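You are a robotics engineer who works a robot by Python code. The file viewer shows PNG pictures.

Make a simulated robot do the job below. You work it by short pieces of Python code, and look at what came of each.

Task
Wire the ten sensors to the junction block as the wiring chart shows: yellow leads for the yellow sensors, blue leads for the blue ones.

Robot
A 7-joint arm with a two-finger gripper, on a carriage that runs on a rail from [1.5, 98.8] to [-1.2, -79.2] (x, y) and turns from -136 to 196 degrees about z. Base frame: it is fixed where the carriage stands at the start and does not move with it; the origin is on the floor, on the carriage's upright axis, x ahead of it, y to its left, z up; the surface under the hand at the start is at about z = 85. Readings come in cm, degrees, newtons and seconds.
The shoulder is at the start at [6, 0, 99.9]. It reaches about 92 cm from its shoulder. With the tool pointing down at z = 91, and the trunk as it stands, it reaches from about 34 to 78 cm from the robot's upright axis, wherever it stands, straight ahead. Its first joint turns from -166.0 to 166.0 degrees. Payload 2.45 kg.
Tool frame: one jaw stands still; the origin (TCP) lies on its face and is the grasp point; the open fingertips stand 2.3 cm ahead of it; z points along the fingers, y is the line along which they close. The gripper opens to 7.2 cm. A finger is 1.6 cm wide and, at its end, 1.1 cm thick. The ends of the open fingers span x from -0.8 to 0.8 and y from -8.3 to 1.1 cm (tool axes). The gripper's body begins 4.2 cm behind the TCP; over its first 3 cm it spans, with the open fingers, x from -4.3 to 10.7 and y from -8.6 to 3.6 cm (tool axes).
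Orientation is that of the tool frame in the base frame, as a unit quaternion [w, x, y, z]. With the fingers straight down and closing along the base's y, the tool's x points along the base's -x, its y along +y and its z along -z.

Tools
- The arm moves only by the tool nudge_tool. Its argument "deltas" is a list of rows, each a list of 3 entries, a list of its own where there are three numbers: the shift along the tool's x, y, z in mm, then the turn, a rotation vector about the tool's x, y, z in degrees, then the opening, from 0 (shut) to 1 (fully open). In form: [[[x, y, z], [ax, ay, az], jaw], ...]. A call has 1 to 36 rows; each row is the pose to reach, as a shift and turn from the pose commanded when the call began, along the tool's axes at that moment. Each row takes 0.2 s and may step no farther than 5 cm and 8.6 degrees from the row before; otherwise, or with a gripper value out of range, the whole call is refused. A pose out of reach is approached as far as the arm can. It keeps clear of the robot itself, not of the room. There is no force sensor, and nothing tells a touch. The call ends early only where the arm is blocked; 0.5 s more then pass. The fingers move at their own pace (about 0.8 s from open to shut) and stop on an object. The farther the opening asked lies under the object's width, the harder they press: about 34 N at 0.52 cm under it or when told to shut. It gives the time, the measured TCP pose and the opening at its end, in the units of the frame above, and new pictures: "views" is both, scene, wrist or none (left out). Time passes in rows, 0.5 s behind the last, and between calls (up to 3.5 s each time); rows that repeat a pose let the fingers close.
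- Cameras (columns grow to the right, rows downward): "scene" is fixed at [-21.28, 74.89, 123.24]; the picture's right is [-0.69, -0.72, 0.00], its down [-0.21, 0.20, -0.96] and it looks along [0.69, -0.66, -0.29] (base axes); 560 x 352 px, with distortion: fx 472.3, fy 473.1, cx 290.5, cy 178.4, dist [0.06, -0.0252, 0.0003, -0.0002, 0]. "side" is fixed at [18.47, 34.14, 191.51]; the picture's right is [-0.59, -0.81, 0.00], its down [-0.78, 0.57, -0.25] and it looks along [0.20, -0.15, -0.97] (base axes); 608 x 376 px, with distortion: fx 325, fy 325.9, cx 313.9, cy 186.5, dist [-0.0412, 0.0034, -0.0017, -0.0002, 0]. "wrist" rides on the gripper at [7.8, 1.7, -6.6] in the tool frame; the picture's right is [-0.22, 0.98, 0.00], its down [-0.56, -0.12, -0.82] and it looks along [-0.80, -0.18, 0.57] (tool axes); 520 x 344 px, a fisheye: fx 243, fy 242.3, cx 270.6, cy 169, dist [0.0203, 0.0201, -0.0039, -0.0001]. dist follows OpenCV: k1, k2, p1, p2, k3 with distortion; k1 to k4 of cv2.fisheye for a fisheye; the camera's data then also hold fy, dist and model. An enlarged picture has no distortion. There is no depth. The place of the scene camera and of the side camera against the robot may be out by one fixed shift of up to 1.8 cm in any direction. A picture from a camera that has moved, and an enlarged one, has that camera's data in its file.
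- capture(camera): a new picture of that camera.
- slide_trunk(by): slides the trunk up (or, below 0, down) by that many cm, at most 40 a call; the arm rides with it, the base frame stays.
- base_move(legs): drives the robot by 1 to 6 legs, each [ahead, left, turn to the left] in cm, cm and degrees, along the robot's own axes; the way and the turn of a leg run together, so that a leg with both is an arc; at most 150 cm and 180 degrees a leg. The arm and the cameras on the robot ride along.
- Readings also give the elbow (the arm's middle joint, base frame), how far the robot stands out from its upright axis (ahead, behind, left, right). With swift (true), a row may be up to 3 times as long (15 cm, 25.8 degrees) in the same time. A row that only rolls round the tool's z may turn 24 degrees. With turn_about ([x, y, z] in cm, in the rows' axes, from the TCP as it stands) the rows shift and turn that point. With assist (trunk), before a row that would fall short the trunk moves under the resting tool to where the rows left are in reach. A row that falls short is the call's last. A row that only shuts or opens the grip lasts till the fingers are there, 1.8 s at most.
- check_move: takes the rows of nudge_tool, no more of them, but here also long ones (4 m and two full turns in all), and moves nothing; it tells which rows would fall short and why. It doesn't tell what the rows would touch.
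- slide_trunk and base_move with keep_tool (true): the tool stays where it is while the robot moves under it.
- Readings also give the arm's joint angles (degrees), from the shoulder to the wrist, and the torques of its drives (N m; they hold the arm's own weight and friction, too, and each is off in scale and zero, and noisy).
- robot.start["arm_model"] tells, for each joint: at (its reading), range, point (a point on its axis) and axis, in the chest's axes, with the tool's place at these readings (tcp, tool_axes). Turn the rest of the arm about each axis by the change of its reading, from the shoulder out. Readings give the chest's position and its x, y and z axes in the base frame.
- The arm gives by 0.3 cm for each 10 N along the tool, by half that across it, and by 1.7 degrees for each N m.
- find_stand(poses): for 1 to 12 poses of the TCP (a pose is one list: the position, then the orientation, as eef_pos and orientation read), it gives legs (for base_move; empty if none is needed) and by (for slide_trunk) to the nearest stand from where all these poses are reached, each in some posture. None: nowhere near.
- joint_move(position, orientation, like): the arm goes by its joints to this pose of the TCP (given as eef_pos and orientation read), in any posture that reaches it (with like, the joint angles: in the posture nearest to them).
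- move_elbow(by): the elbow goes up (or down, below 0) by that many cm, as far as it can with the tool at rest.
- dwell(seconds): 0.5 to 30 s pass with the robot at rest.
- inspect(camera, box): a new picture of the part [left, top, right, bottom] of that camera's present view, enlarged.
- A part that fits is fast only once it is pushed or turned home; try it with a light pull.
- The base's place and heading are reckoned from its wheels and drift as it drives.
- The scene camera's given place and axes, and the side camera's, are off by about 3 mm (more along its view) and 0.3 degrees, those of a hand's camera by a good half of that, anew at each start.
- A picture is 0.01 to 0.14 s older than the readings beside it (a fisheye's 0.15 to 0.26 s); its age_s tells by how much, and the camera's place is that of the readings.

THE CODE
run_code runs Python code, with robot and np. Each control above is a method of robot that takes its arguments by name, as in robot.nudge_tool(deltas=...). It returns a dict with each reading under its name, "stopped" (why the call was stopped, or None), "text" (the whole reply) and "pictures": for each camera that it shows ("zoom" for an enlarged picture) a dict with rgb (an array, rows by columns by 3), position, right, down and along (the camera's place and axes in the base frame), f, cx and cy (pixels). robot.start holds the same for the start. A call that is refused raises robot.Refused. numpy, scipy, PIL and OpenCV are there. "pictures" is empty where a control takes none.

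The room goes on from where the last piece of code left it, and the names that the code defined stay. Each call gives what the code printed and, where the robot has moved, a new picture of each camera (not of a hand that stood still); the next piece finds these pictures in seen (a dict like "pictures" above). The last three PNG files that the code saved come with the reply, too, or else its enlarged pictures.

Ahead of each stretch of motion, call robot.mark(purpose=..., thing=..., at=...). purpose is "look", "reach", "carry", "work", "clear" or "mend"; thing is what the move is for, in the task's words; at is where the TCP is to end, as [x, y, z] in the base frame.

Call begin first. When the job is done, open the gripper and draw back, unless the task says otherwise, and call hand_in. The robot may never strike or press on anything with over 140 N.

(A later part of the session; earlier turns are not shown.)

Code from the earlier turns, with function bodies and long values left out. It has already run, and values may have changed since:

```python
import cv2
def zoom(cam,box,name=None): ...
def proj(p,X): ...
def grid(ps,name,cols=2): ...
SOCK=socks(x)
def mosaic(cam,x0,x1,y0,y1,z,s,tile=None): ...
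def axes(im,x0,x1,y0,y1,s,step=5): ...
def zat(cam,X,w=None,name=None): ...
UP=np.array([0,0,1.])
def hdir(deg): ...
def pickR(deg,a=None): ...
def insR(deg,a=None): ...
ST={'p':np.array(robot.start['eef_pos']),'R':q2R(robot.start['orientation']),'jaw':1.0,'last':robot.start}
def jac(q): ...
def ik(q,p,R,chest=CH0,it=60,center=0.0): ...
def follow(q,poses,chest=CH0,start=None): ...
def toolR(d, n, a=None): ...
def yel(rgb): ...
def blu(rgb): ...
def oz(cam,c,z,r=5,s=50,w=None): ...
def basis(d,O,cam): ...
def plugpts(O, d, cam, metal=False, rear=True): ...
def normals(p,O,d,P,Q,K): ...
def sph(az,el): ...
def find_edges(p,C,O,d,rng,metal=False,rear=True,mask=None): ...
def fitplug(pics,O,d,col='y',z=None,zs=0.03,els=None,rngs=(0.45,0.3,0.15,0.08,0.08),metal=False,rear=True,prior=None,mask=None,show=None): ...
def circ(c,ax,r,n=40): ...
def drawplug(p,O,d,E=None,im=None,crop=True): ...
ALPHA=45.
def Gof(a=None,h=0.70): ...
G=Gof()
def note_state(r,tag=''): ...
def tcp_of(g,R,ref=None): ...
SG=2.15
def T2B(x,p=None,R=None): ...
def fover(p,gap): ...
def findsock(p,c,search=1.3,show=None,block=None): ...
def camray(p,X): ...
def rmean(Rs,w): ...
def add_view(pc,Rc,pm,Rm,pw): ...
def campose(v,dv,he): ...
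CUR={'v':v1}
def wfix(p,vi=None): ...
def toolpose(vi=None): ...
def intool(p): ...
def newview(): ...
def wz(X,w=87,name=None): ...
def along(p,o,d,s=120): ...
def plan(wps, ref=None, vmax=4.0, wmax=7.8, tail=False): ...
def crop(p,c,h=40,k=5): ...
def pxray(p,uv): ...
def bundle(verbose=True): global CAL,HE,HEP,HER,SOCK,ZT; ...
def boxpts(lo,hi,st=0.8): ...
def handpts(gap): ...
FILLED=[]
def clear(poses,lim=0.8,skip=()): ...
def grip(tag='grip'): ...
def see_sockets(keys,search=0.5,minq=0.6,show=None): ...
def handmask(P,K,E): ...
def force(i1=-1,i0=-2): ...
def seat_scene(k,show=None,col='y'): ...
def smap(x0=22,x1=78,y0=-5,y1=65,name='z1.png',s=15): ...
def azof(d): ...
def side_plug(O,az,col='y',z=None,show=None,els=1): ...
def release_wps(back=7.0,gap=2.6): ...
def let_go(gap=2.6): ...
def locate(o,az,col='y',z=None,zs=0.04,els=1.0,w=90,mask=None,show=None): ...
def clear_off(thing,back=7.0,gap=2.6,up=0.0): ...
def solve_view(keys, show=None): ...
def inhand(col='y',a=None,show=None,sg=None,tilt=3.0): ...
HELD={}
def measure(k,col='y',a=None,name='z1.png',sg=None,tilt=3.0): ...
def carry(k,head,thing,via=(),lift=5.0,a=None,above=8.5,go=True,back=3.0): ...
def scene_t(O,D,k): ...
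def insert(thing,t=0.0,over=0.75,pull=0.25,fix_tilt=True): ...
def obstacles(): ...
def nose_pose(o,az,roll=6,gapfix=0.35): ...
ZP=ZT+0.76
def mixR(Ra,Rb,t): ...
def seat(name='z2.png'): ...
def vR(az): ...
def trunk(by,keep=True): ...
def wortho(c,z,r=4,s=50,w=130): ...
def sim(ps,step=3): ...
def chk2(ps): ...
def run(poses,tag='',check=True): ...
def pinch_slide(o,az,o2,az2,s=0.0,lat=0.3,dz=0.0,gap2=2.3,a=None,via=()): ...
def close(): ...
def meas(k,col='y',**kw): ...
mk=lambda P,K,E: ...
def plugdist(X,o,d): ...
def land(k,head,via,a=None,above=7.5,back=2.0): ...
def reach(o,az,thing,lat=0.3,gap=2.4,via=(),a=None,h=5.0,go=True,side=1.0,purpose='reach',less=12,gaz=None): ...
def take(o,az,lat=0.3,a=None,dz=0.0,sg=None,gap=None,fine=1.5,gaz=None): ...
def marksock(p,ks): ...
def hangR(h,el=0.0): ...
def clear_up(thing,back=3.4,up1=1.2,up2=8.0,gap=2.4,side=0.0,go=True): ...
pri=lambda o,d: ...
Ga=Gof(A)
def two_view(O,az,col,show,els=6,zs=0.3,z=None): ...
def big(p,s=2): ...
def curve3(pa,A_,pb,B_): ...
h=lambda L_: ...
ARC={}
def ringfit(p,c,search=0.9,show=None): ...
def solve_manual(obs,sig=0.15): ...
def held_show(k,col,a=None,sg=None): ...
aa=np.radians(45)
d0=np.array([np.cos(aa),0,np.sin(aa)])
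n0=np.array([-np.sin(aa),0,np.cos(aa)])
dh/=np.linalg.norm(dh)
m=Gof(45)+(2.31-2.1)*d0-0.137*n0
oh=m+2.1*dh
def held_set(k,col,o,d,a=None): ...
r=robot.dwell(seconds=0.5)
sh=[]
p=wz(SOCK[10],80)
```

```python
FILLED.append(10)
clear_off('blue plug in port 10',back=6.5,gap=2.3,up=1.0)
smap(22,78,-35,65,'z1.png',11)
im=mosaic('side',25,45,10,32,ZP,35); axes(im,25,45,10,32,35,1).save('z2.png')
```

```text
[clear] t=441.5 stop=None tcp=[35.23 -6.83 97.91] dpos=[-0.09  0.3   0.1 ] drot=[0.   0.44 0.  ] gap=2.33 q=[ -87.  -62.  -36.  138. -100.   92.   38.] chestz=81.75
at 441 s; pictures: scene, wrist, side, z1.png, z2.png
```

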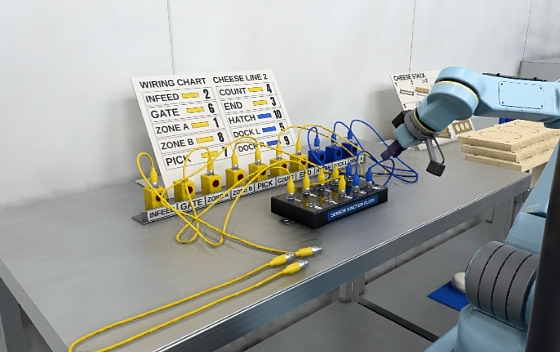

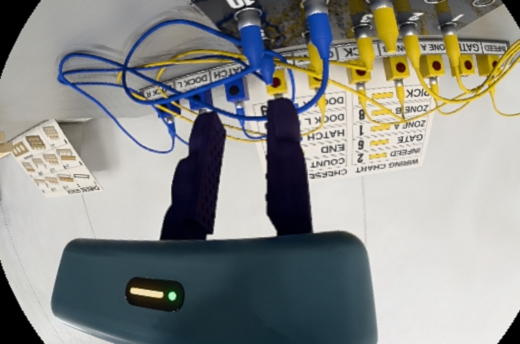

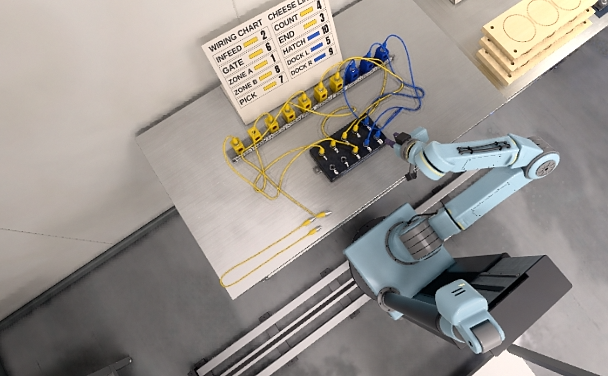

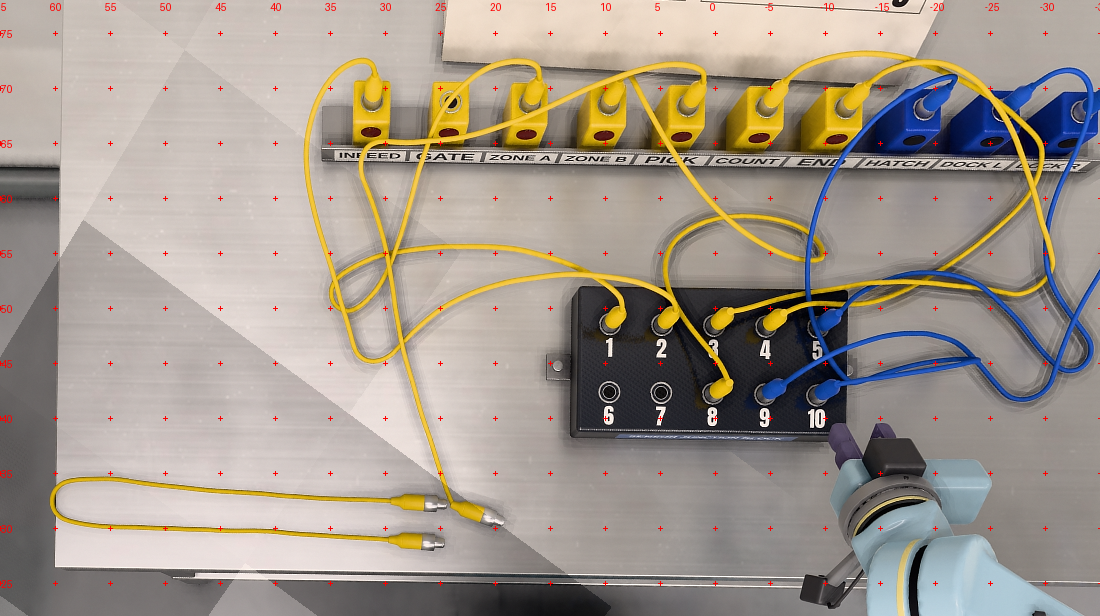

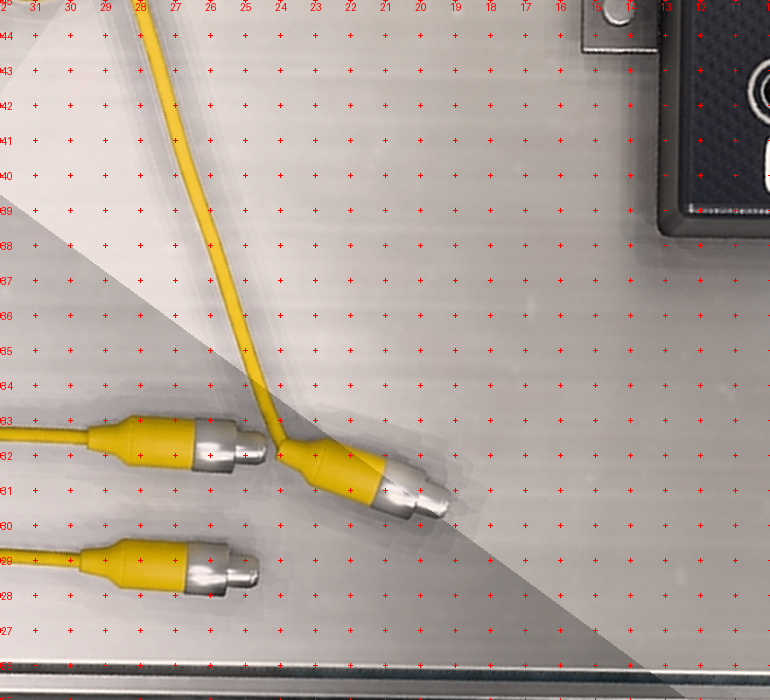

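```python
sh=[]; o,d=side_plug([30.85,20.2],-111,'y',show=sh); az=azof(d); grid(sh,'z1.png',1)
via=[(np.array([33,6,101.]),mixR(ST['R'],pickR(az,33),0.15)),(np.array([31,18,101.]),mixR(ST['R'],pickR(az,33),0.45)),(np.array([30.5,23,98.]),mixR(ST['R'],pickR(az,33),0.8))]
ps=reach(o,az,'x',lat=0.35,gap=2.4,via=via,go=False,side=0.3); chk2(ps); sim(ps,2)
```

```text
side [30.87 20.1  85.75] -108.4 (49, 0.06)
rows 20 way {} grasp {}
every row is in reach
[35. -3. 99.] [-91. -55. -32. 135. -94.  95.  38.] 0.0
[ 33.   4. 101.] [-98. -45. -30. 130. -86.  98.  37.] 0.0
[ 32.  11. 101.] [-107.  -36.  -36.  123.  -78.  100.   30.] 0.0
[ 31.  17. 101.] [-117.  -26.  -46.  115.  -68.  102.   16.] 0.0
[ 31.  20. 101.] [-126.  -18.  -59.  108.  -60.  105.   -2.] 0.0
[31. 22. 99.] [-145.   -6.  -89.  103.  -50.  108.  -26.] 0.0
[31. 23. 97.] [-164.  -19.  -98.  102.  -64.  123.  -31.] 1.35
[31. 22. 94.] [-164.  -33.  -94.  104.  -79.  138.  -38.] 5.08
[31. 22. 91.] [-164.  -43.  -94.  106.  -94.  156.  -41.] 9.31
[31. 22. 91.] [-164.  -46.  -92.  106.  -99.  162.  -43.] 9.59
[31. 22. 90.] [-164.  -49.  -91.  107. -102.  163.  -41.] 9.58
[31. 22. 90.] [-164.  -50.  -91.  107. -103.  164.  -42.] 9.58
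at 441 s; pictures: scene, wrist, side, z1.png
```

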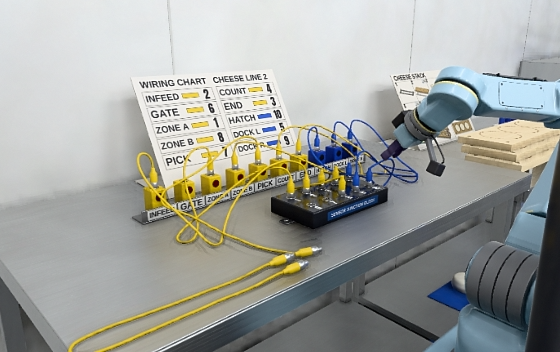

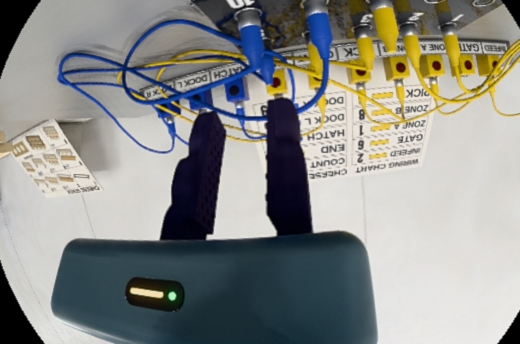

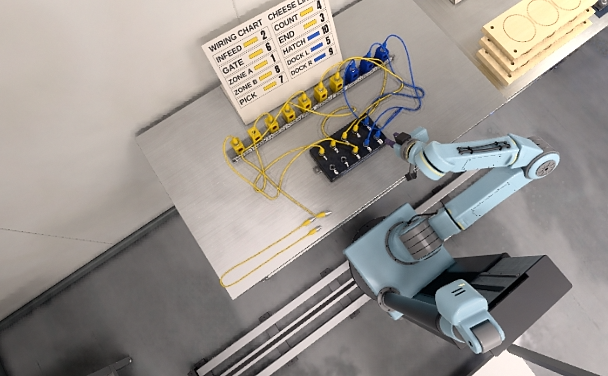

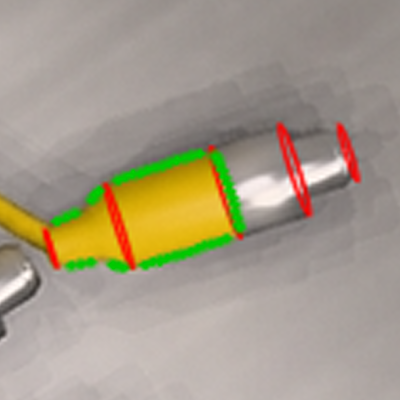

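```python
def endq(ps):
    q=np.array(ST['last']['joint angles']); ch=np.array([0,0,ST['last']['chest position'][2]])
    out=follow(q,[p[:2] for p in ps],ch); return out[-1][0].round(0),round(max(o_[1] for o_ in out),2),round(float(max(np.abs(out[i+1][0]-out[i][0]).max() for i in range(len(out)-3))),0)
cands=[]
for y1,m1,y2,m2,x2,z2 in[(10,0.08,24,0.35,31,100),(10,0.1,26,0.4,30,99),(12,0.05,27,0.3,31,99),(10,0.1,24,0.4,29,98),(10,0.1,28,0.45,30,98)]:
    via=[(np.array([33,y1,100.]),mixR(ST['R'],pickR(az,33),m1)),(np.array([x2,y2,z2],float),mixR(ST['R'],pickR(az,33),m2))]
    ps=reach(o,az,'x',lat=0.35,gap=2.4,via=via,go=False,side=0.3); print(y1,m1,y2,m2,endq(ps)); cands.append(via)
```

```text
rows 22 way {} grasp {}
10 0.08 24 0.35 (array([-164.,  -49.,  -91.,  107., -101.,  163.,  -41.]), np.float64(10.11), 12.0)
rows 22 way {} grasp {}
10 0.1 26 0.4 (array([-164.,  -49.,  -91.,  107., -101.,  163.,  -41.]), np.float64(10.11), 15.0)
rows 23 way {} grasp {}
12 0.05 27 0.3 (array([-164.,  -49.,  -91.,  107., -101.,  163.,  -41.]), np.float64(10.11), 12.0)
rows 22 way {} grasp {}
10 0.1 24 0.4 (array([-164.,  -49.,  -91.,  107., -101.,  163.,  -41.]), np.float64(10.11), 12.0)
rows 22 way {} grasp {}
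10 0.1 28 0.45 (array([-94.,  30., -61., 105., -42., 117., -81.]), np.float64(0.01), 20.0)
at 441 s; pictures: none, as the robot has not moved
```

```python
via=[(np.array([32.5,10,100.]),mixR(ST['R'],pickR(az,33),0.1)),(np.array([29.5,28,98.]),mixR(ST['R'],pickR(az,33),0.47))]
ps=reach(o,az,'x',lat=0.35,gap=2.4,via=via,go=False,side=0.3); print(endq(ps)); assert chk2(ps)
reach(o,az,'free plug of the PICK lead',lat=0.35,gap=2.4,via=via,side=0.3)
o,d=locate(o,az,'y'); az=azof(d); print(ST['last']['elbow'])
```

```text
rows 22 way {} grasp {}
(array([-94.,  30., -61., 105., -42., 117., -81.]), np.float64(0.0), 19.0)
every row is in reach
rows 22 way {} grasp {}
[reach] t=446.2 stop=None tcp=[30.61 23.7  92.28] dpos=[0.03 0.12 0.04] drot=[ 0.02 -0.02  0.05] gap=2.33 q=[-94.  29. -60. 104. -44. 120. -82.] chestz=81.75
wrist [31.11 19.94 85.76] -108.9 el 0.6 (18, 0.15) moved [ 0.24 -0.15  0.02]
[7.68, 21.66, 116.24]
at 446 s; pictures: scene, wrist, side, z1.png
```

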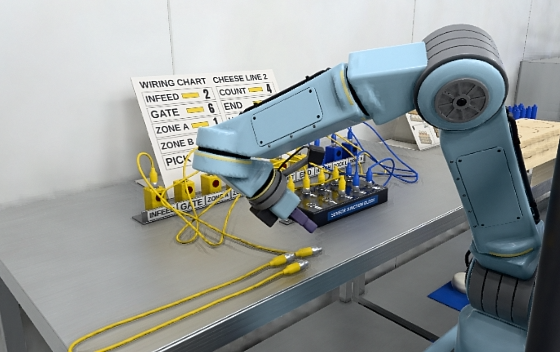

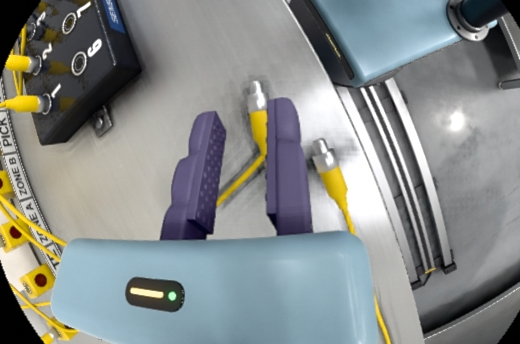

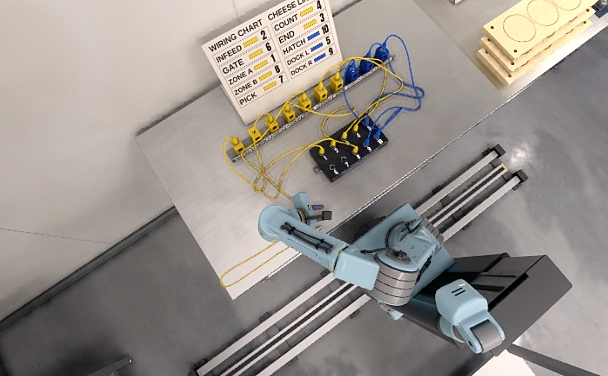

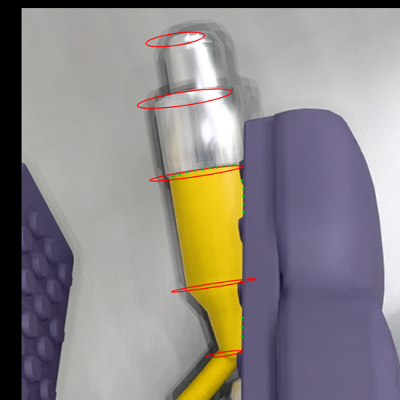

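```python
sh=[]; o0=np.array([30.85,20.03,ZP]); ty=ST['R'][:,1]
o,d=locate(o0,-108.5,'y',mask=lambda P,K,E:((P-o0)@ty<0.2),show=sh); az=azof(d); grid(sh,'z1.png',1)
assert np.linalg.norm(o-o0)<0.2
take(o,az,lat=0.35)
g=ST['p']+ST['R']@Ga; R0=ST['R']; Ri=insR(0); Rh=insR(12,28)
wps=[(g+[0.3,-0.3,5],R0,None,2.5),(np.array([35,18,107]),mixR(R0,Rh,0.3)),(np.array([38,7,124]),mixR(R0,Rh,0.7)),(np.array([41,-9,126]),Rh)]
ps=plan(wps,ref=Ga,tail=True); print(len(ps),clear(ps[2:],1.5)); chk2(ps); sim(ps,4)
```

```text
wrist [30.89 20.05 85.74] -108.4 el -0.4 (25, 0.1) moved [ 0.04  0.02 -0.01]
take {}
[take] t=448.4 stop=None tcp=[30.8  23.51 87.39] dpos=[-0.08  0.08  0.15] drot=[ 0.02 -0.02  0.09] gap=1.35 q=[-93.  33. -59. 108. -35. 109. -77.] chestz=81.74
21 {}
every row is in reach
[32. 21. 95.] [-98.  22. -65. 101. -45. 119. -77.] 0.0
[ 35.  17. 109.] [-118.   -3.  -74.   88.  -62.  125.  -54.] 0.0
[ 37.  11. 121.] [-110.  -20.  -47.   75.  -85.  131.  -37.] 0.0
[ 39.   1. 125.] [-103.  -38.  -30.   83.  -97.  116.  -13.] 0.0
[ 41.  -9. 126.] [-100.  -52.  -25.   90. -105.  105.   -1.] 0.0
[ 41.  -9. 126.] [-100.  -52.  -25.   90. -105.  105.   -0.] 0.0
at 448 s; pictures: scene, wrist, side, z1.png
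```

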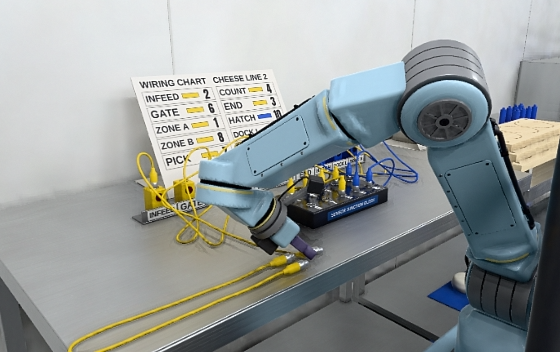

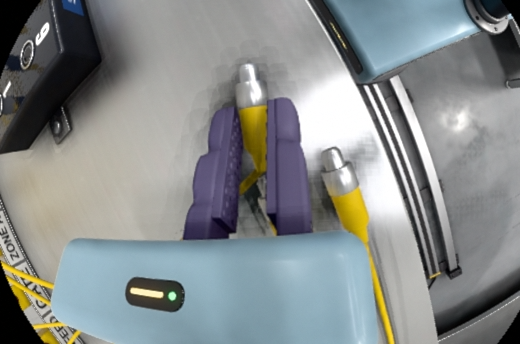

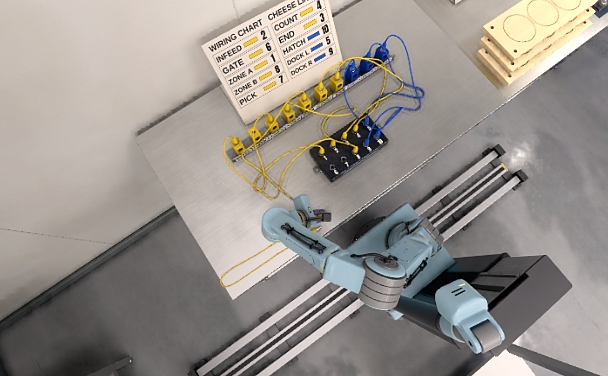

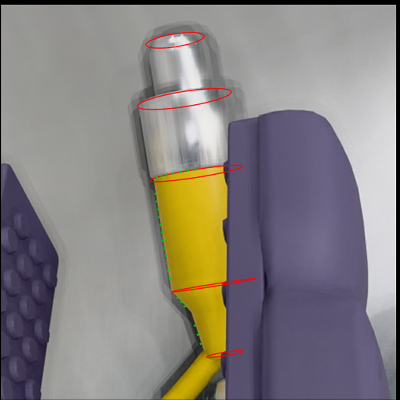

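```python
wps=[(g+[0.3,-0.3,5],R0,None,2.5),(np.array([34,18,110]),mixR(R0,Rh,0.3)),(np.array([36.5,7,128]),mixR(R0,Rh,0.7)),(np.array([39,-12,130]),Rh)]
ps=plan(wps,ref=Ga,tail=True)
robot.mark(purpose='carry',thing='PICK lead to port 7, slack behind the block',at=tcp_of(SOCK[7]+[0,0,SG],Ri,Ga)); run(ps,'high')
a1=zat('scene',[52,6,102],200); a2=zat('side',[52,4,96],150); grid([a1,a2],'z1.png',2)
```

```text
[high] t=452.9 stop=None tcp=[ 37.23 -11.39 130.66] dpos=[0.08 0.26 0.08] drot=[-0.1   0.3   0.14] gap=1.32 q=[-100.  -50.  -21.   79. -108.  114.  -12.] chestz=81.75
at 454 s; pictures: scene, wrist, side, z1.png
```

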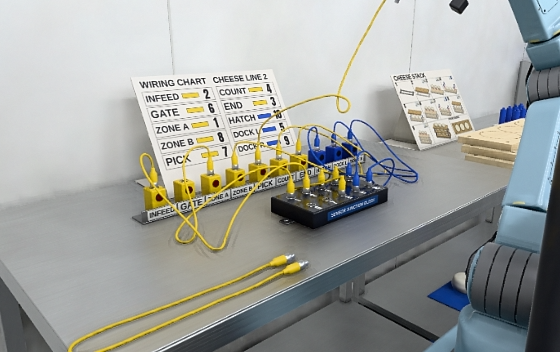

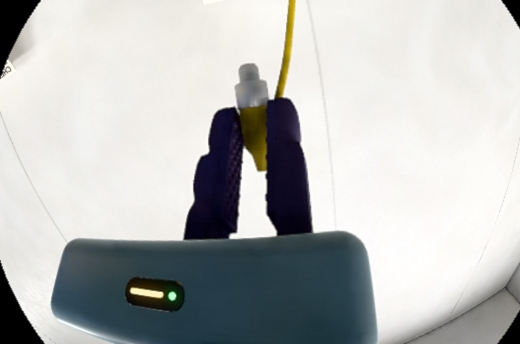

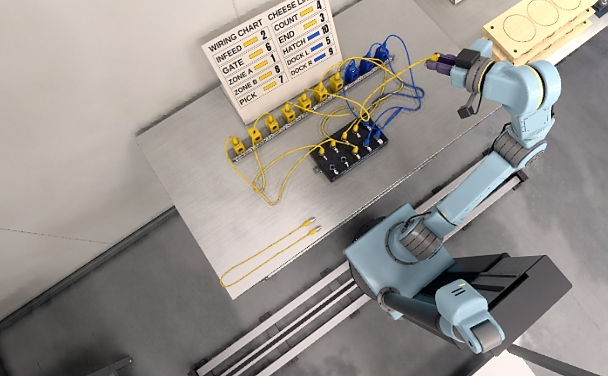

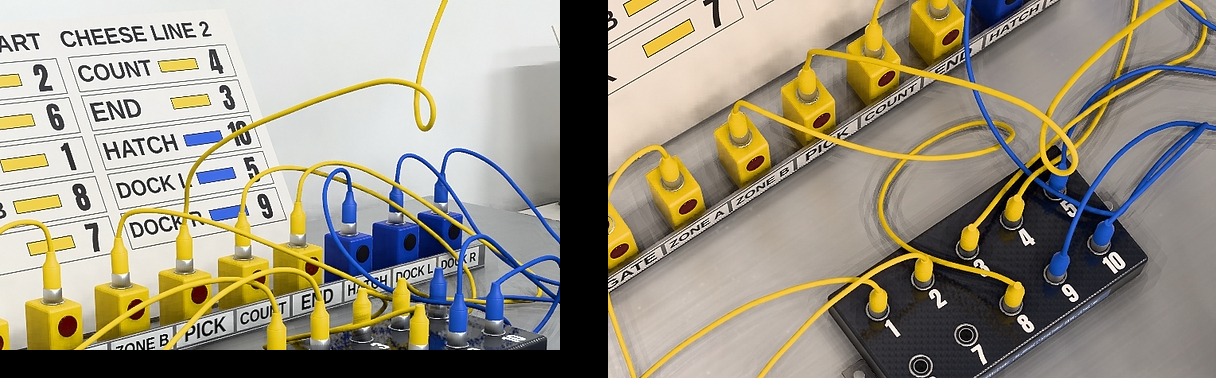

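```python
via=[(np.array([48,-6,119.]),insR(8,32),None,3.4),(np.array([50,1,107.]),insR(4,38),None,3.2)]
land(7,0,via,above=8.5,back=-0.5)
meas(7,'y')
```

```text
rows 18 way {} seated {('mov', 'plug8'): (0.65, 0)}
[carry] t=458.4 stop=None tcp=[40.33  6.8  94.14] dpos=[0.04 0.32 0.14] drot=[-0.17  0.08 -0.19] gap=1.32 q=[-126.  -60.  -49.  139. -125.  116.   56.] chestz=81.77
 sock 7 [-0.25  0.07  0.  ] 0.516 1.0 used
 sock 6 [-0.25 -0.03  0.  ] 0.515 1.0 used
 view dv [ 0.01 -0.01  0.1   0.01 -0.01 -0.  ] true-cmd [0.07 0.16 0.21] res 1.4
 in hand: s 2.06 n -0.153 y -0.638 tilt n,y [0.25 0.33] (45, 0.12)
 collar-socket [0.02 0.25 2.45] tip [0.02 0.26 1.55] axis [0.004, 0.004, -1.0]
 scene t 0.22 17.3 6.7
at 458 s; pictures: scene, wrist, side, z1.png
```

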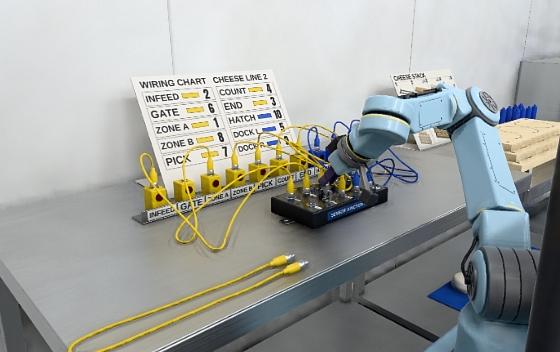

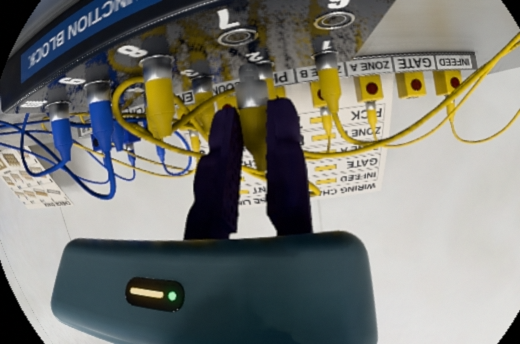

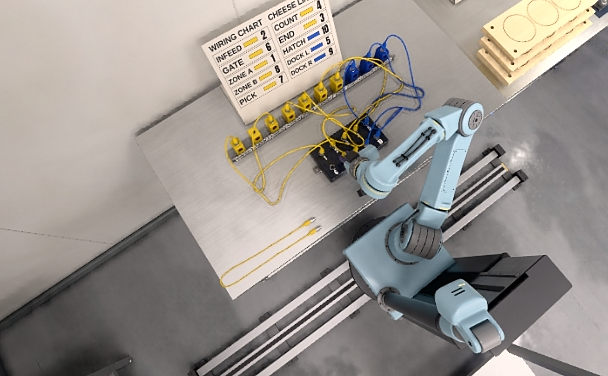

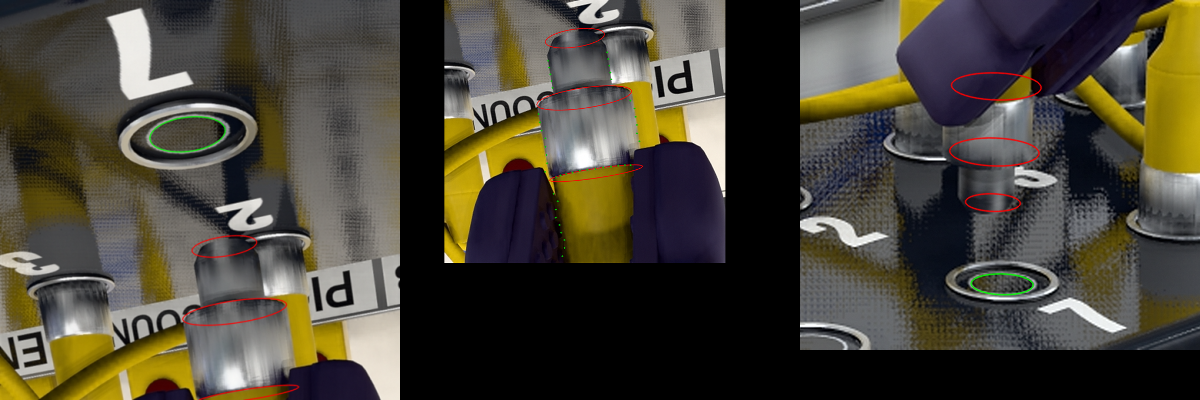

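```python
insert('PICK lead into port 7',t=0.18)
```

```text
[insert] t=460.8 stop=None tcp=[40.22  6.4  91.76] dpos=[ 0.12  0.14 -0.08] drot=[-0.15  0.08  0.06] gap=1.32 q=[-126.  -62.  -52.  142. -126.  115.   59.] chestz=81.73
at 461 s; pictures: scene, wrist, side, z2.png
```

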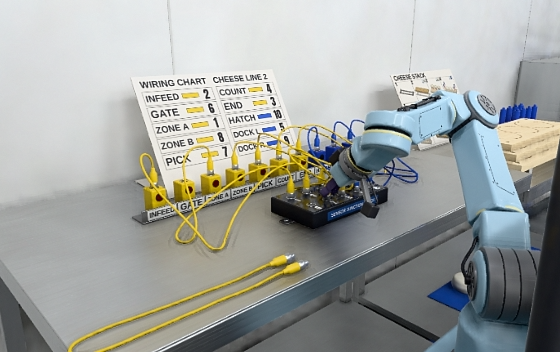

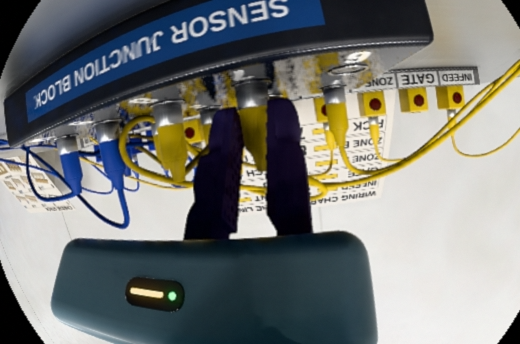

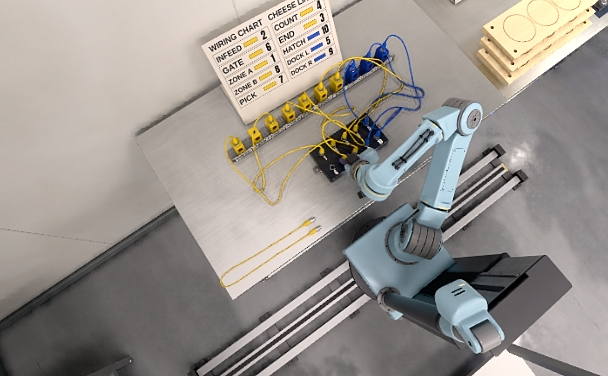

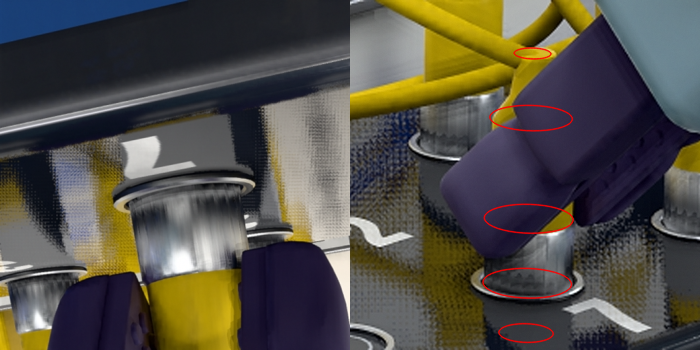

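```python
FILLED.append(7)
R0=ST['R']; b=ST['p']+R0@G+R0[:,1]*0.3-R0[:,2]*6+[0,0,1]; assert chk2(plan([(b,R0,2.2,2.5)]))
clear_off('yellow plug in port 7',back=6,gap=2.2,up=1.0)
print(ST['last']['elbow'])
smap(22,78,-15,65,'z1.png',12)
pS=zat('scene',[58,26,93],150); pD=zat('side',[56,26,92],110); grid([big(pS,1.5),big(pD,1.5)],'z2.png',2)
```

```text
every row is in reach
[clear] t=462.4 stop=None tcp=[35.74  6.6  97.08] dpos=[-0.11  0.04 -0.  ] drot=[-0.04  0.33  0.11] gap=2.23 q=[-124.  -57.  -40.  139. -118.  120.   55.] chestz=81.8
[26.31, -25.55, 106.2]
at 462 s; pictures: scene, wrist, side, z1.png, z2.png
```

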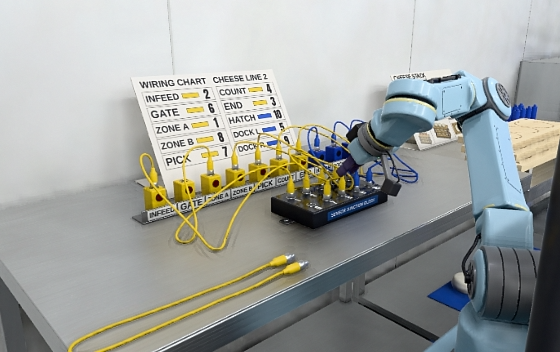

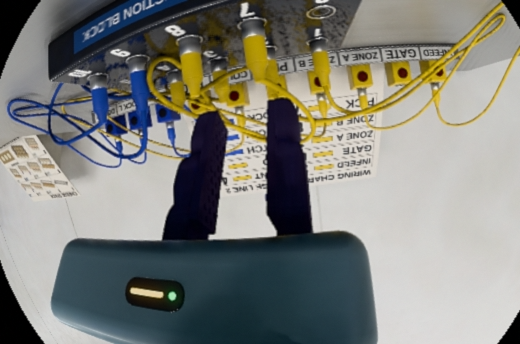

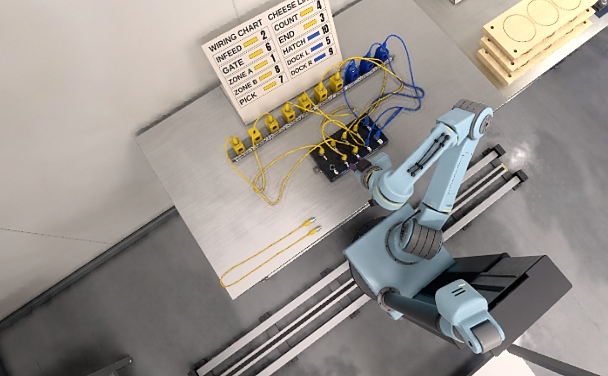

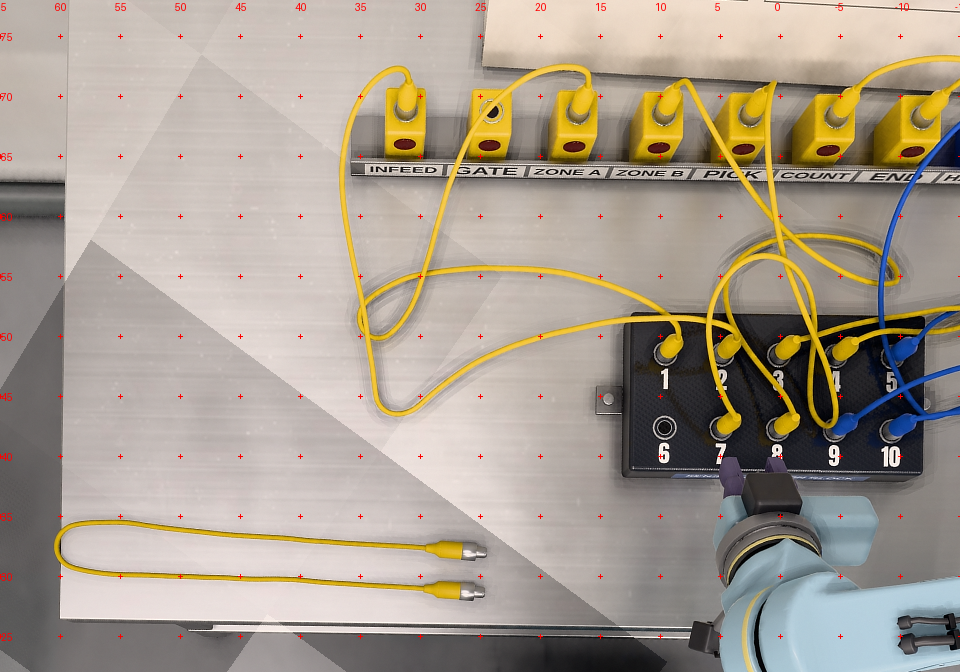

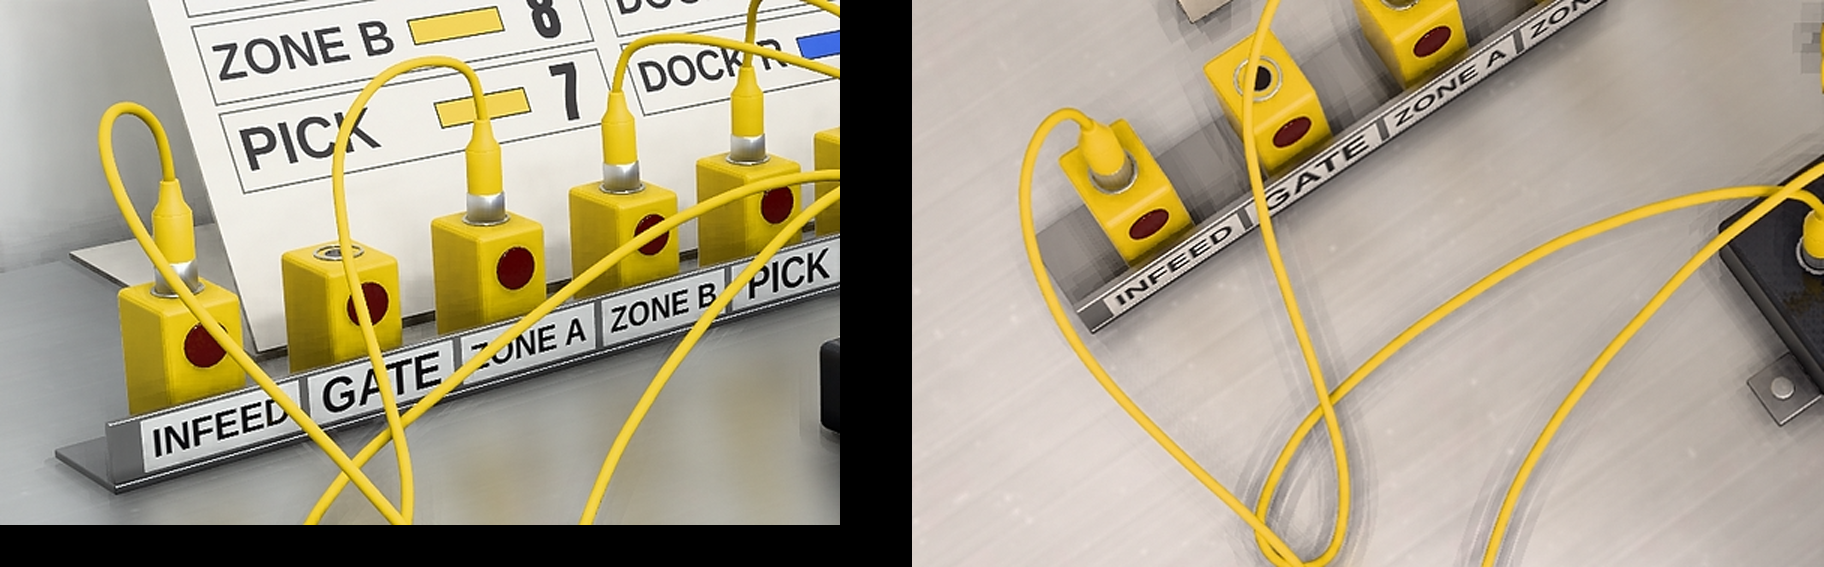

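```python
h=lambda L_,dx=0:(np.array(L_,float)-[dx,0]+0.5)/1.5-0.5
ARC['A']=curve3(pS,h([(380,75),(350,110),(338,160),(340,210),(350,270),(366,330),(385,390),(402,450)]),pD,h([(1300,-35),(1275,0),(1256,40),(1247,90),(1248,140),(1258,200),(1275,260),(1298,320),(1322,390),(1340,460)],912))
ARC['I']=curve3(pS,h([(160,125),(125,106),(105,135),(120,200),(160,265),(220,335),(290,405),(360,475)]),pD,h([(1088,125),(1065,112),(1035,140),(1024,200),(1040,270),(1080,340),(1140,415),(1210,480),(1270,535)],912))
print(ARC['A'].round(1)); print(ARC['I'].round(1)); print(SOCK['GATE'],SOCK[6])
sh=[]; o,d=side_plug([32.1,25.4],-94,'y',show=sh); az=azof(d); ob,db=side_plug([28.8,25.5],-94,'y',show=sh); grid(sh,'z1.png',2)
```

```text
[[ 55.   29.  101.    0. ]
 [ 59.5  27.6  98.7   0. ]
 [ 63.5  25.9  95.8   0. ]
 [ 66.6  24.1  92.8   0. ]
 [ 59.1  28.3  93.    0. ]
 [ 72.   20.2  85.5   0. ]
 [ 55.3  29.4  89.7   0. ]
 [ 52.8  30.4  88.4   0. ]]
[[66.1 31.5 97.6  0. ]
 [65.5 33.2 98.7  0. ]
 [64.4 34.5 98.1  0. ]
 [67.8 32.6 94.6  0. ]
 [57.9 36.1 95.2  0. ]
 [54.9 35.7 93.3  0. ]
 [52.  35.  91.5  0. ]
 [50.5 34.1 89.3  0.6]]
[66.18 24.57 91.23] [41.75 10.35 88.64]
side [32.04 25.39 85.75] -94.3 (49, 0.05)
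side [28.74 25.55 85.75] -93.2 (49, 0.02)
at 462 s; pictures: z1.png
```

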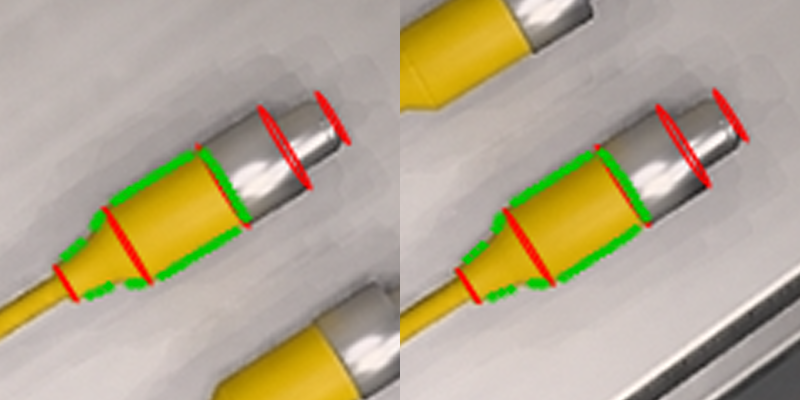

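```python
oa,aza=o.copy(),az; o,az=ob.copy(),azof(db)
for x1,y1,m1,x2,y2,m2,z2 in[(32,18,0.1,28.5,33,0.47,98),(31,18,0.05,27,35,0.4,97),(33,16,0.3,29,27,0.7,98)]:
    via=[(np.array([x1,y1,99.]),mixR(ST['R'],pickR(az,33),m1)),(np.array([x2,y2,z2],float),mixR(ST['R'],pickR(az,33),m2))]
    ps=reach(o,az,'x',lat=0.3,gap=2.1,via=via,go=False,side=0.0); print(endq(ps)); chk2(ps)
```

```text
rows 21 way {} grasp {}
(array([-164.,  -48.,  -91.,  108., -104.,  164.,  -46.]), np.float64(17.67), 17.0)
every row is in reach
rows 22 way {} grasp {}
(array([-164.,  -48.,  -91.,  108., -104.,  164.,  -46.]), np.float64(17.67), 21.0)
every row is in reach
rows 19 way {} grasp {}
(array([-164.,  -48.,  -91.,  108., -104.,  164.,  -46.]), np.float64(17.67), 11.0)
every row is in reach
at 462 s; pictures: scene, wrist, side
```

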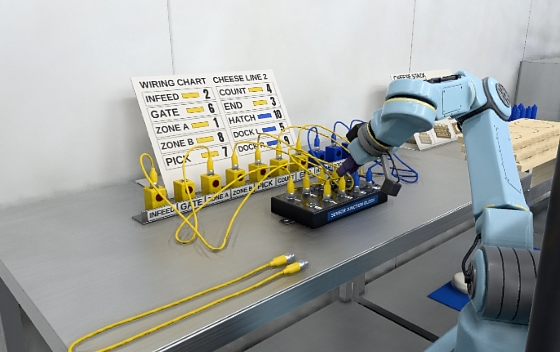

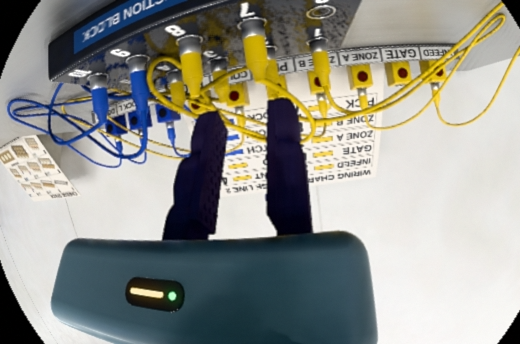

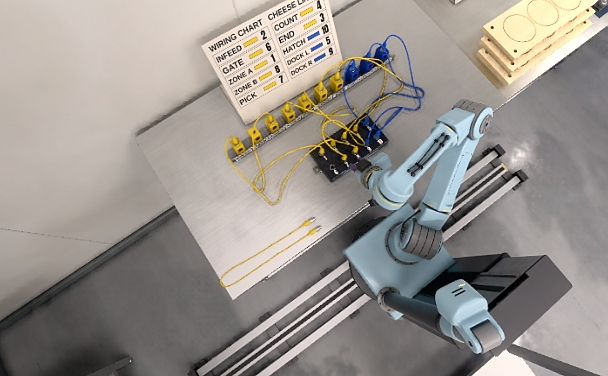

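```python
robot.mark(purpose='reach',thing='last yellow lead, for GATE (elbow up, clear of the block)',at=tcp_of(o-SG*hdir(az),pickR(az)))
r=robot.move_elbow(by=14); note_state(r,'elbow'); print(r['elbow'],r['stopped'])
for x1,y1,m1,x2,y2,m2,z2 in[(32,15,0.25,29,26,0.65,98),(32,18,0.15,28.5,30,0.55,98)]:
    via=[(np.array([x1,y1,99.]),mixR(ST['R'],pickR(az,33),m1)),(np.array([x2,y2,z2],float),mixR(ST['R'],pickR(az,33),m2))]
    ps=reach(o,az,'x',lat=0.3,gap=2.1,via=via,go=False,side=0.0); print(endq(ps)); chk2(ps)
```

```text
[elbow] t=465.6 stop=None tcp=[35.83  6.62 97.1 ] dpos=[-0.02  0.06  0.02] drot=[-0.04  0.33  0.11] gap=2.23 q=[-55. -26. -21. 139. -69.  45.  59.] chestz=81.81
[-1.18, -13.01, 119.88] None
rows 19 way {} grasp {}
(array([-74.,  22., -17., 102., -56., 120., -68.]), np.float64(0.0), 11.0)
every row is in reach
rows 20 way {} grasp {}
(array([-69.,  21., -10., 102., -58., 121., -66.]), np.float64(0.0), 10.0)
every row is in reach
at 466 s; pictures: scene, wrist, side
```

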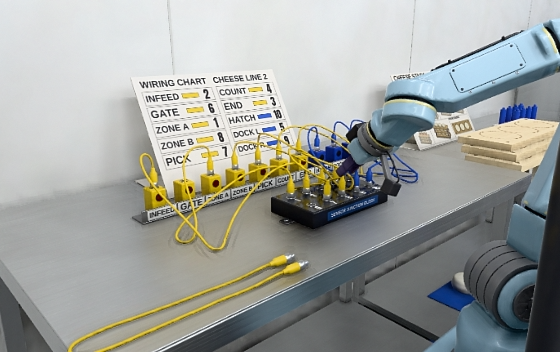

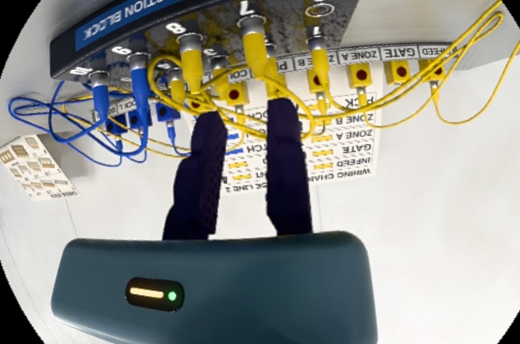

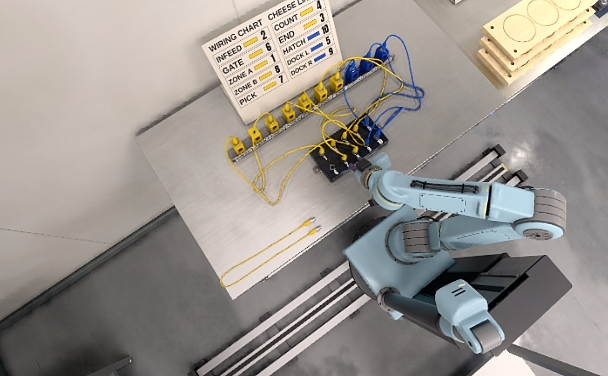

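```python
via=[(np.array([32,15,99.]),mixR(ST['R'],pickR(az,33),0.3)),(np.array([29,24,97.]),mixR(ST['R'],pickR(az,33),0.72))]
reach(o,az,'last yellow lead, for GATE',lat=0.3,gap=2.1,via=via,side=0.0)
sh=[]; o0=o.copy(); ty=ST['R'][:,1]
o,d=locate(o0,az,'y',mask=lambda P,K,E:((P-o0)@ty<0.2),show=sh); az=azof(d); oa,da=locate(oa,aza,'y',show=sh); grid(sh,'z1.png',2)
print('spacing',np.cross(d,(oa-SG*da)-(o-SG*d))[2])
```

```text
rows 19 way {} grasp {}
[reach] t=469.8 stop=None tcp=[27.89 28.87 92.38] dpos=[-0.01  0.06  0.14] drot=[-0.26 -0.03  0.17] gap=2.03 q=[-76.  21. -20. 101. -57. 123. -71.] chestz=81.84
wrist [28.72 25.51 85.74] -93.6 el -0.3 (25, 0.08) moved [-0.03 -0.04 -0.01]
wrist [32.04 25.35 85.75] -93.9 el -0.1 (15, 0.02) moved [ 0.   -0.04 -0.  ]
spacing 3.338882402365862
at 470 s; pictures: scene, wrist, side, z1.png
```

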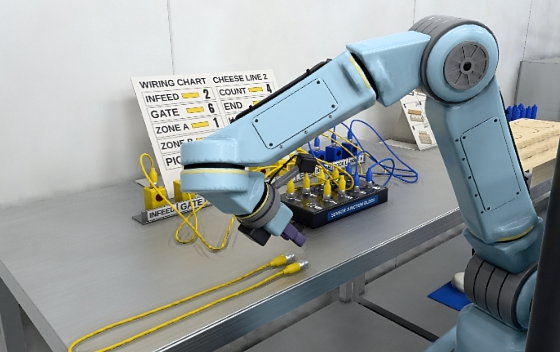

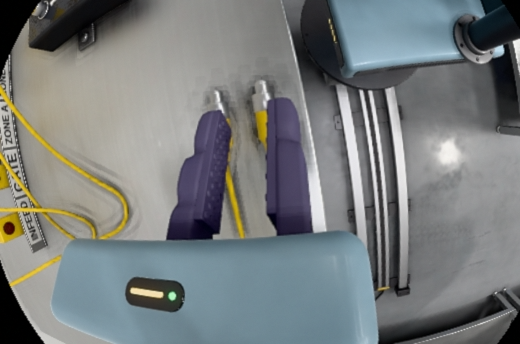

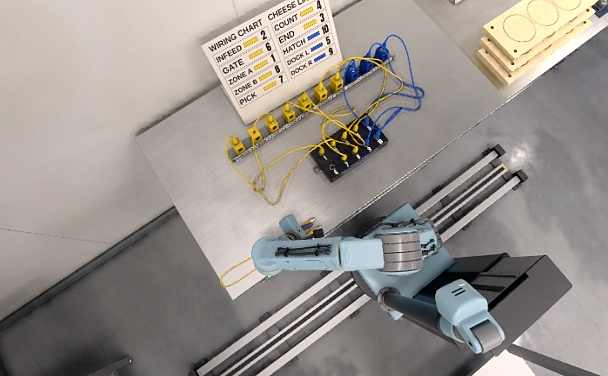

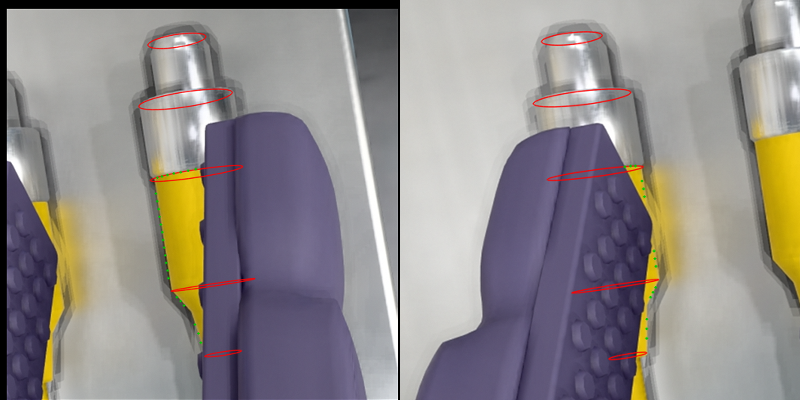

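```python
take(o,az,lat=0.3)
hd=12; Ri=insR(hd); R0=ST['R']
viaG=[(np.array([36,26.5,97.]),mixR(R0,Ri,0.08),None,3.0),(np.array([47,25.5,104.]),mixR(R0,Ri,0.35),None,3.0),(np.array([59,25,106.]),mixR(R0,Ri,0.72),None,3.0)]
carry('GATE',hd,'last yellow lead to the GATE sensor',via=viaG,lift=4,above=11,back=-0.4)
meas('GATE','y')
```

```text
take {}
[take] t=472.0 stop=None tcp=[27.97 28.76 87.38] dpos=[ 0.08 -0.02  0.14] drot=[-0.11  0.08 -0.04] gap=1.33 q=[-75.  25. -18. 105. -50. 112. -62.] chestz=81.84
rows 26 way {} seated {}
[carry] t=477.3 stop=None tcp=[64.61 25.23 96.58] dpos=[-0.06  0.23 -0.01] drot=[-0.1   0.21 -0.11] gap=1.33 q=[-47.  26. -31.  88.   3.  30.  -3.] chestz=81.89
 sock GATE [0.01 0.01 0.  ] 0.541 0.49 
 view dv [0. 0. 0. 0. 0. 0.] true-cmd [0.01 0.11 0.04] res 0.0
 in hand: s 2.02 n -0.267 y -0.639 tilt n,y [ 0.28 -0.15] (38, 0.08)
 collar-socket [-0.17  0.16  2.32] tip [-0.16  0.15  1.42] axis [0.003, -0.002, -1.0]
 scene t 0.4 28.0 2.9
at 478 s; pictures: scene, wrist, side, z1.png
```

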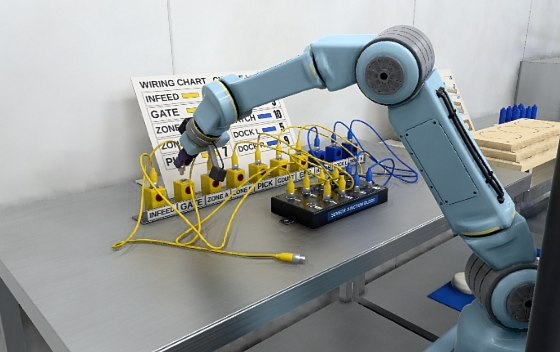

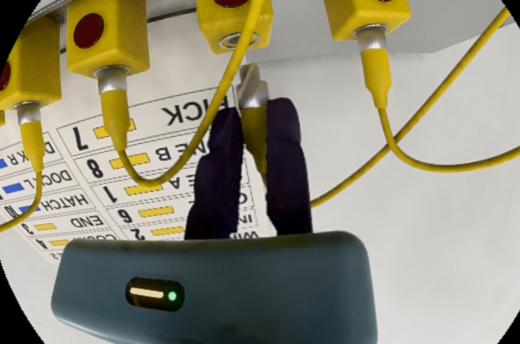

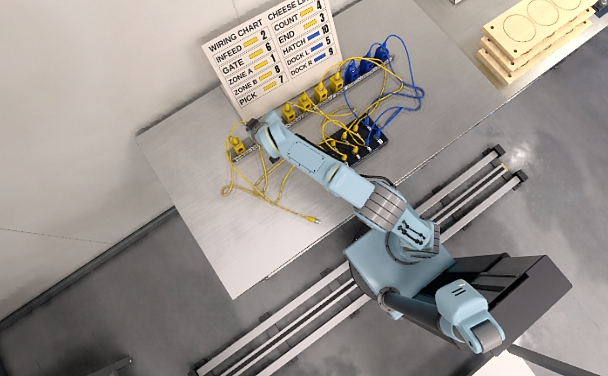

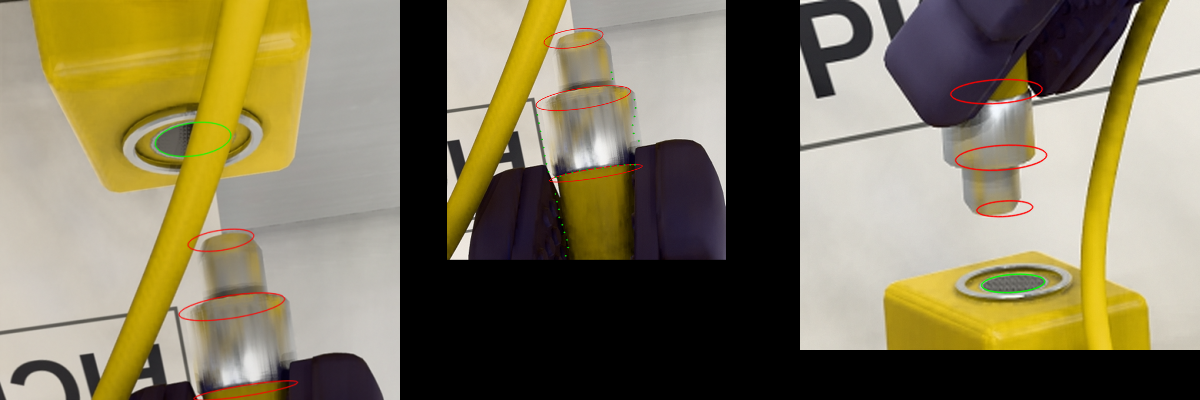

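```python
def inhand2(col,s,n,a=None,show=None,rngs=(.2,.15,.1,.06,.04,.04),tilt=3.0):
    aa=np.radians(ALPHA if a is None else a); d0=np.array([np.cos(aa),0,np.sin(aa)]); n0=np.array([-np.sin(aa),0,np.cos(aa)])
    O0=Gof(a)+s*d0+n*n0; O0[1]=-0.645
    u,v=proj(intool(CUR['pw']),O0-0.6*d0)[0]; p=intool(zoom('wrist',[u-44,v-44,u+44,v+44]))
    pri=lambda o,d:np.array([((o-2.1*d)[1]+0.645)/0.012,d[1]/0.02,(d@n0)/np.radians(tilt),((o-O0)@n0)/0.5])
    mk=lambda P,K,E:~((K==0)&(P[:,1]>-0.7))
    if show is not None: show.append(drawplug(p,O0,d0))
    o,d,qq=fitplug([p],O0,d0,col=col,metal=True,rear=False,mask=mk,rngs=rngs,prior=pri,show=show)
    print(' in hand: s',round(float((o-Gof(a))@d0),2),'n',round(float((o-2.1*d-Gof(a))@n0),3),'y',round(float((o-2.1*d)[1]),3),'tilt n,y',np.degrees([d@n0,d[1]]),qq); return o,d
sh=[]; oh,dh=inhand2('y',2.2,0.15,show=sh); grid([cv2.resize(i,(600,600),interpolation=cv2.INTER_CUBIC) for i in sh],'z2.png',2)
held_set('GATE','y',oh,dh)
```

```text
in hand: s 2.03 n -0.021 y -0.65 tilt n,y [2.52 0.5 ] (38, 0.11)
 collar-socket [0.15 0.24 2.31] tip [0.19 0.25 1.41] axis [0.039, 0.017, -0.999]
 scene t -0.08 26.118324 3.951621
at 478 s; pictures: z2.png, z1.png
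```

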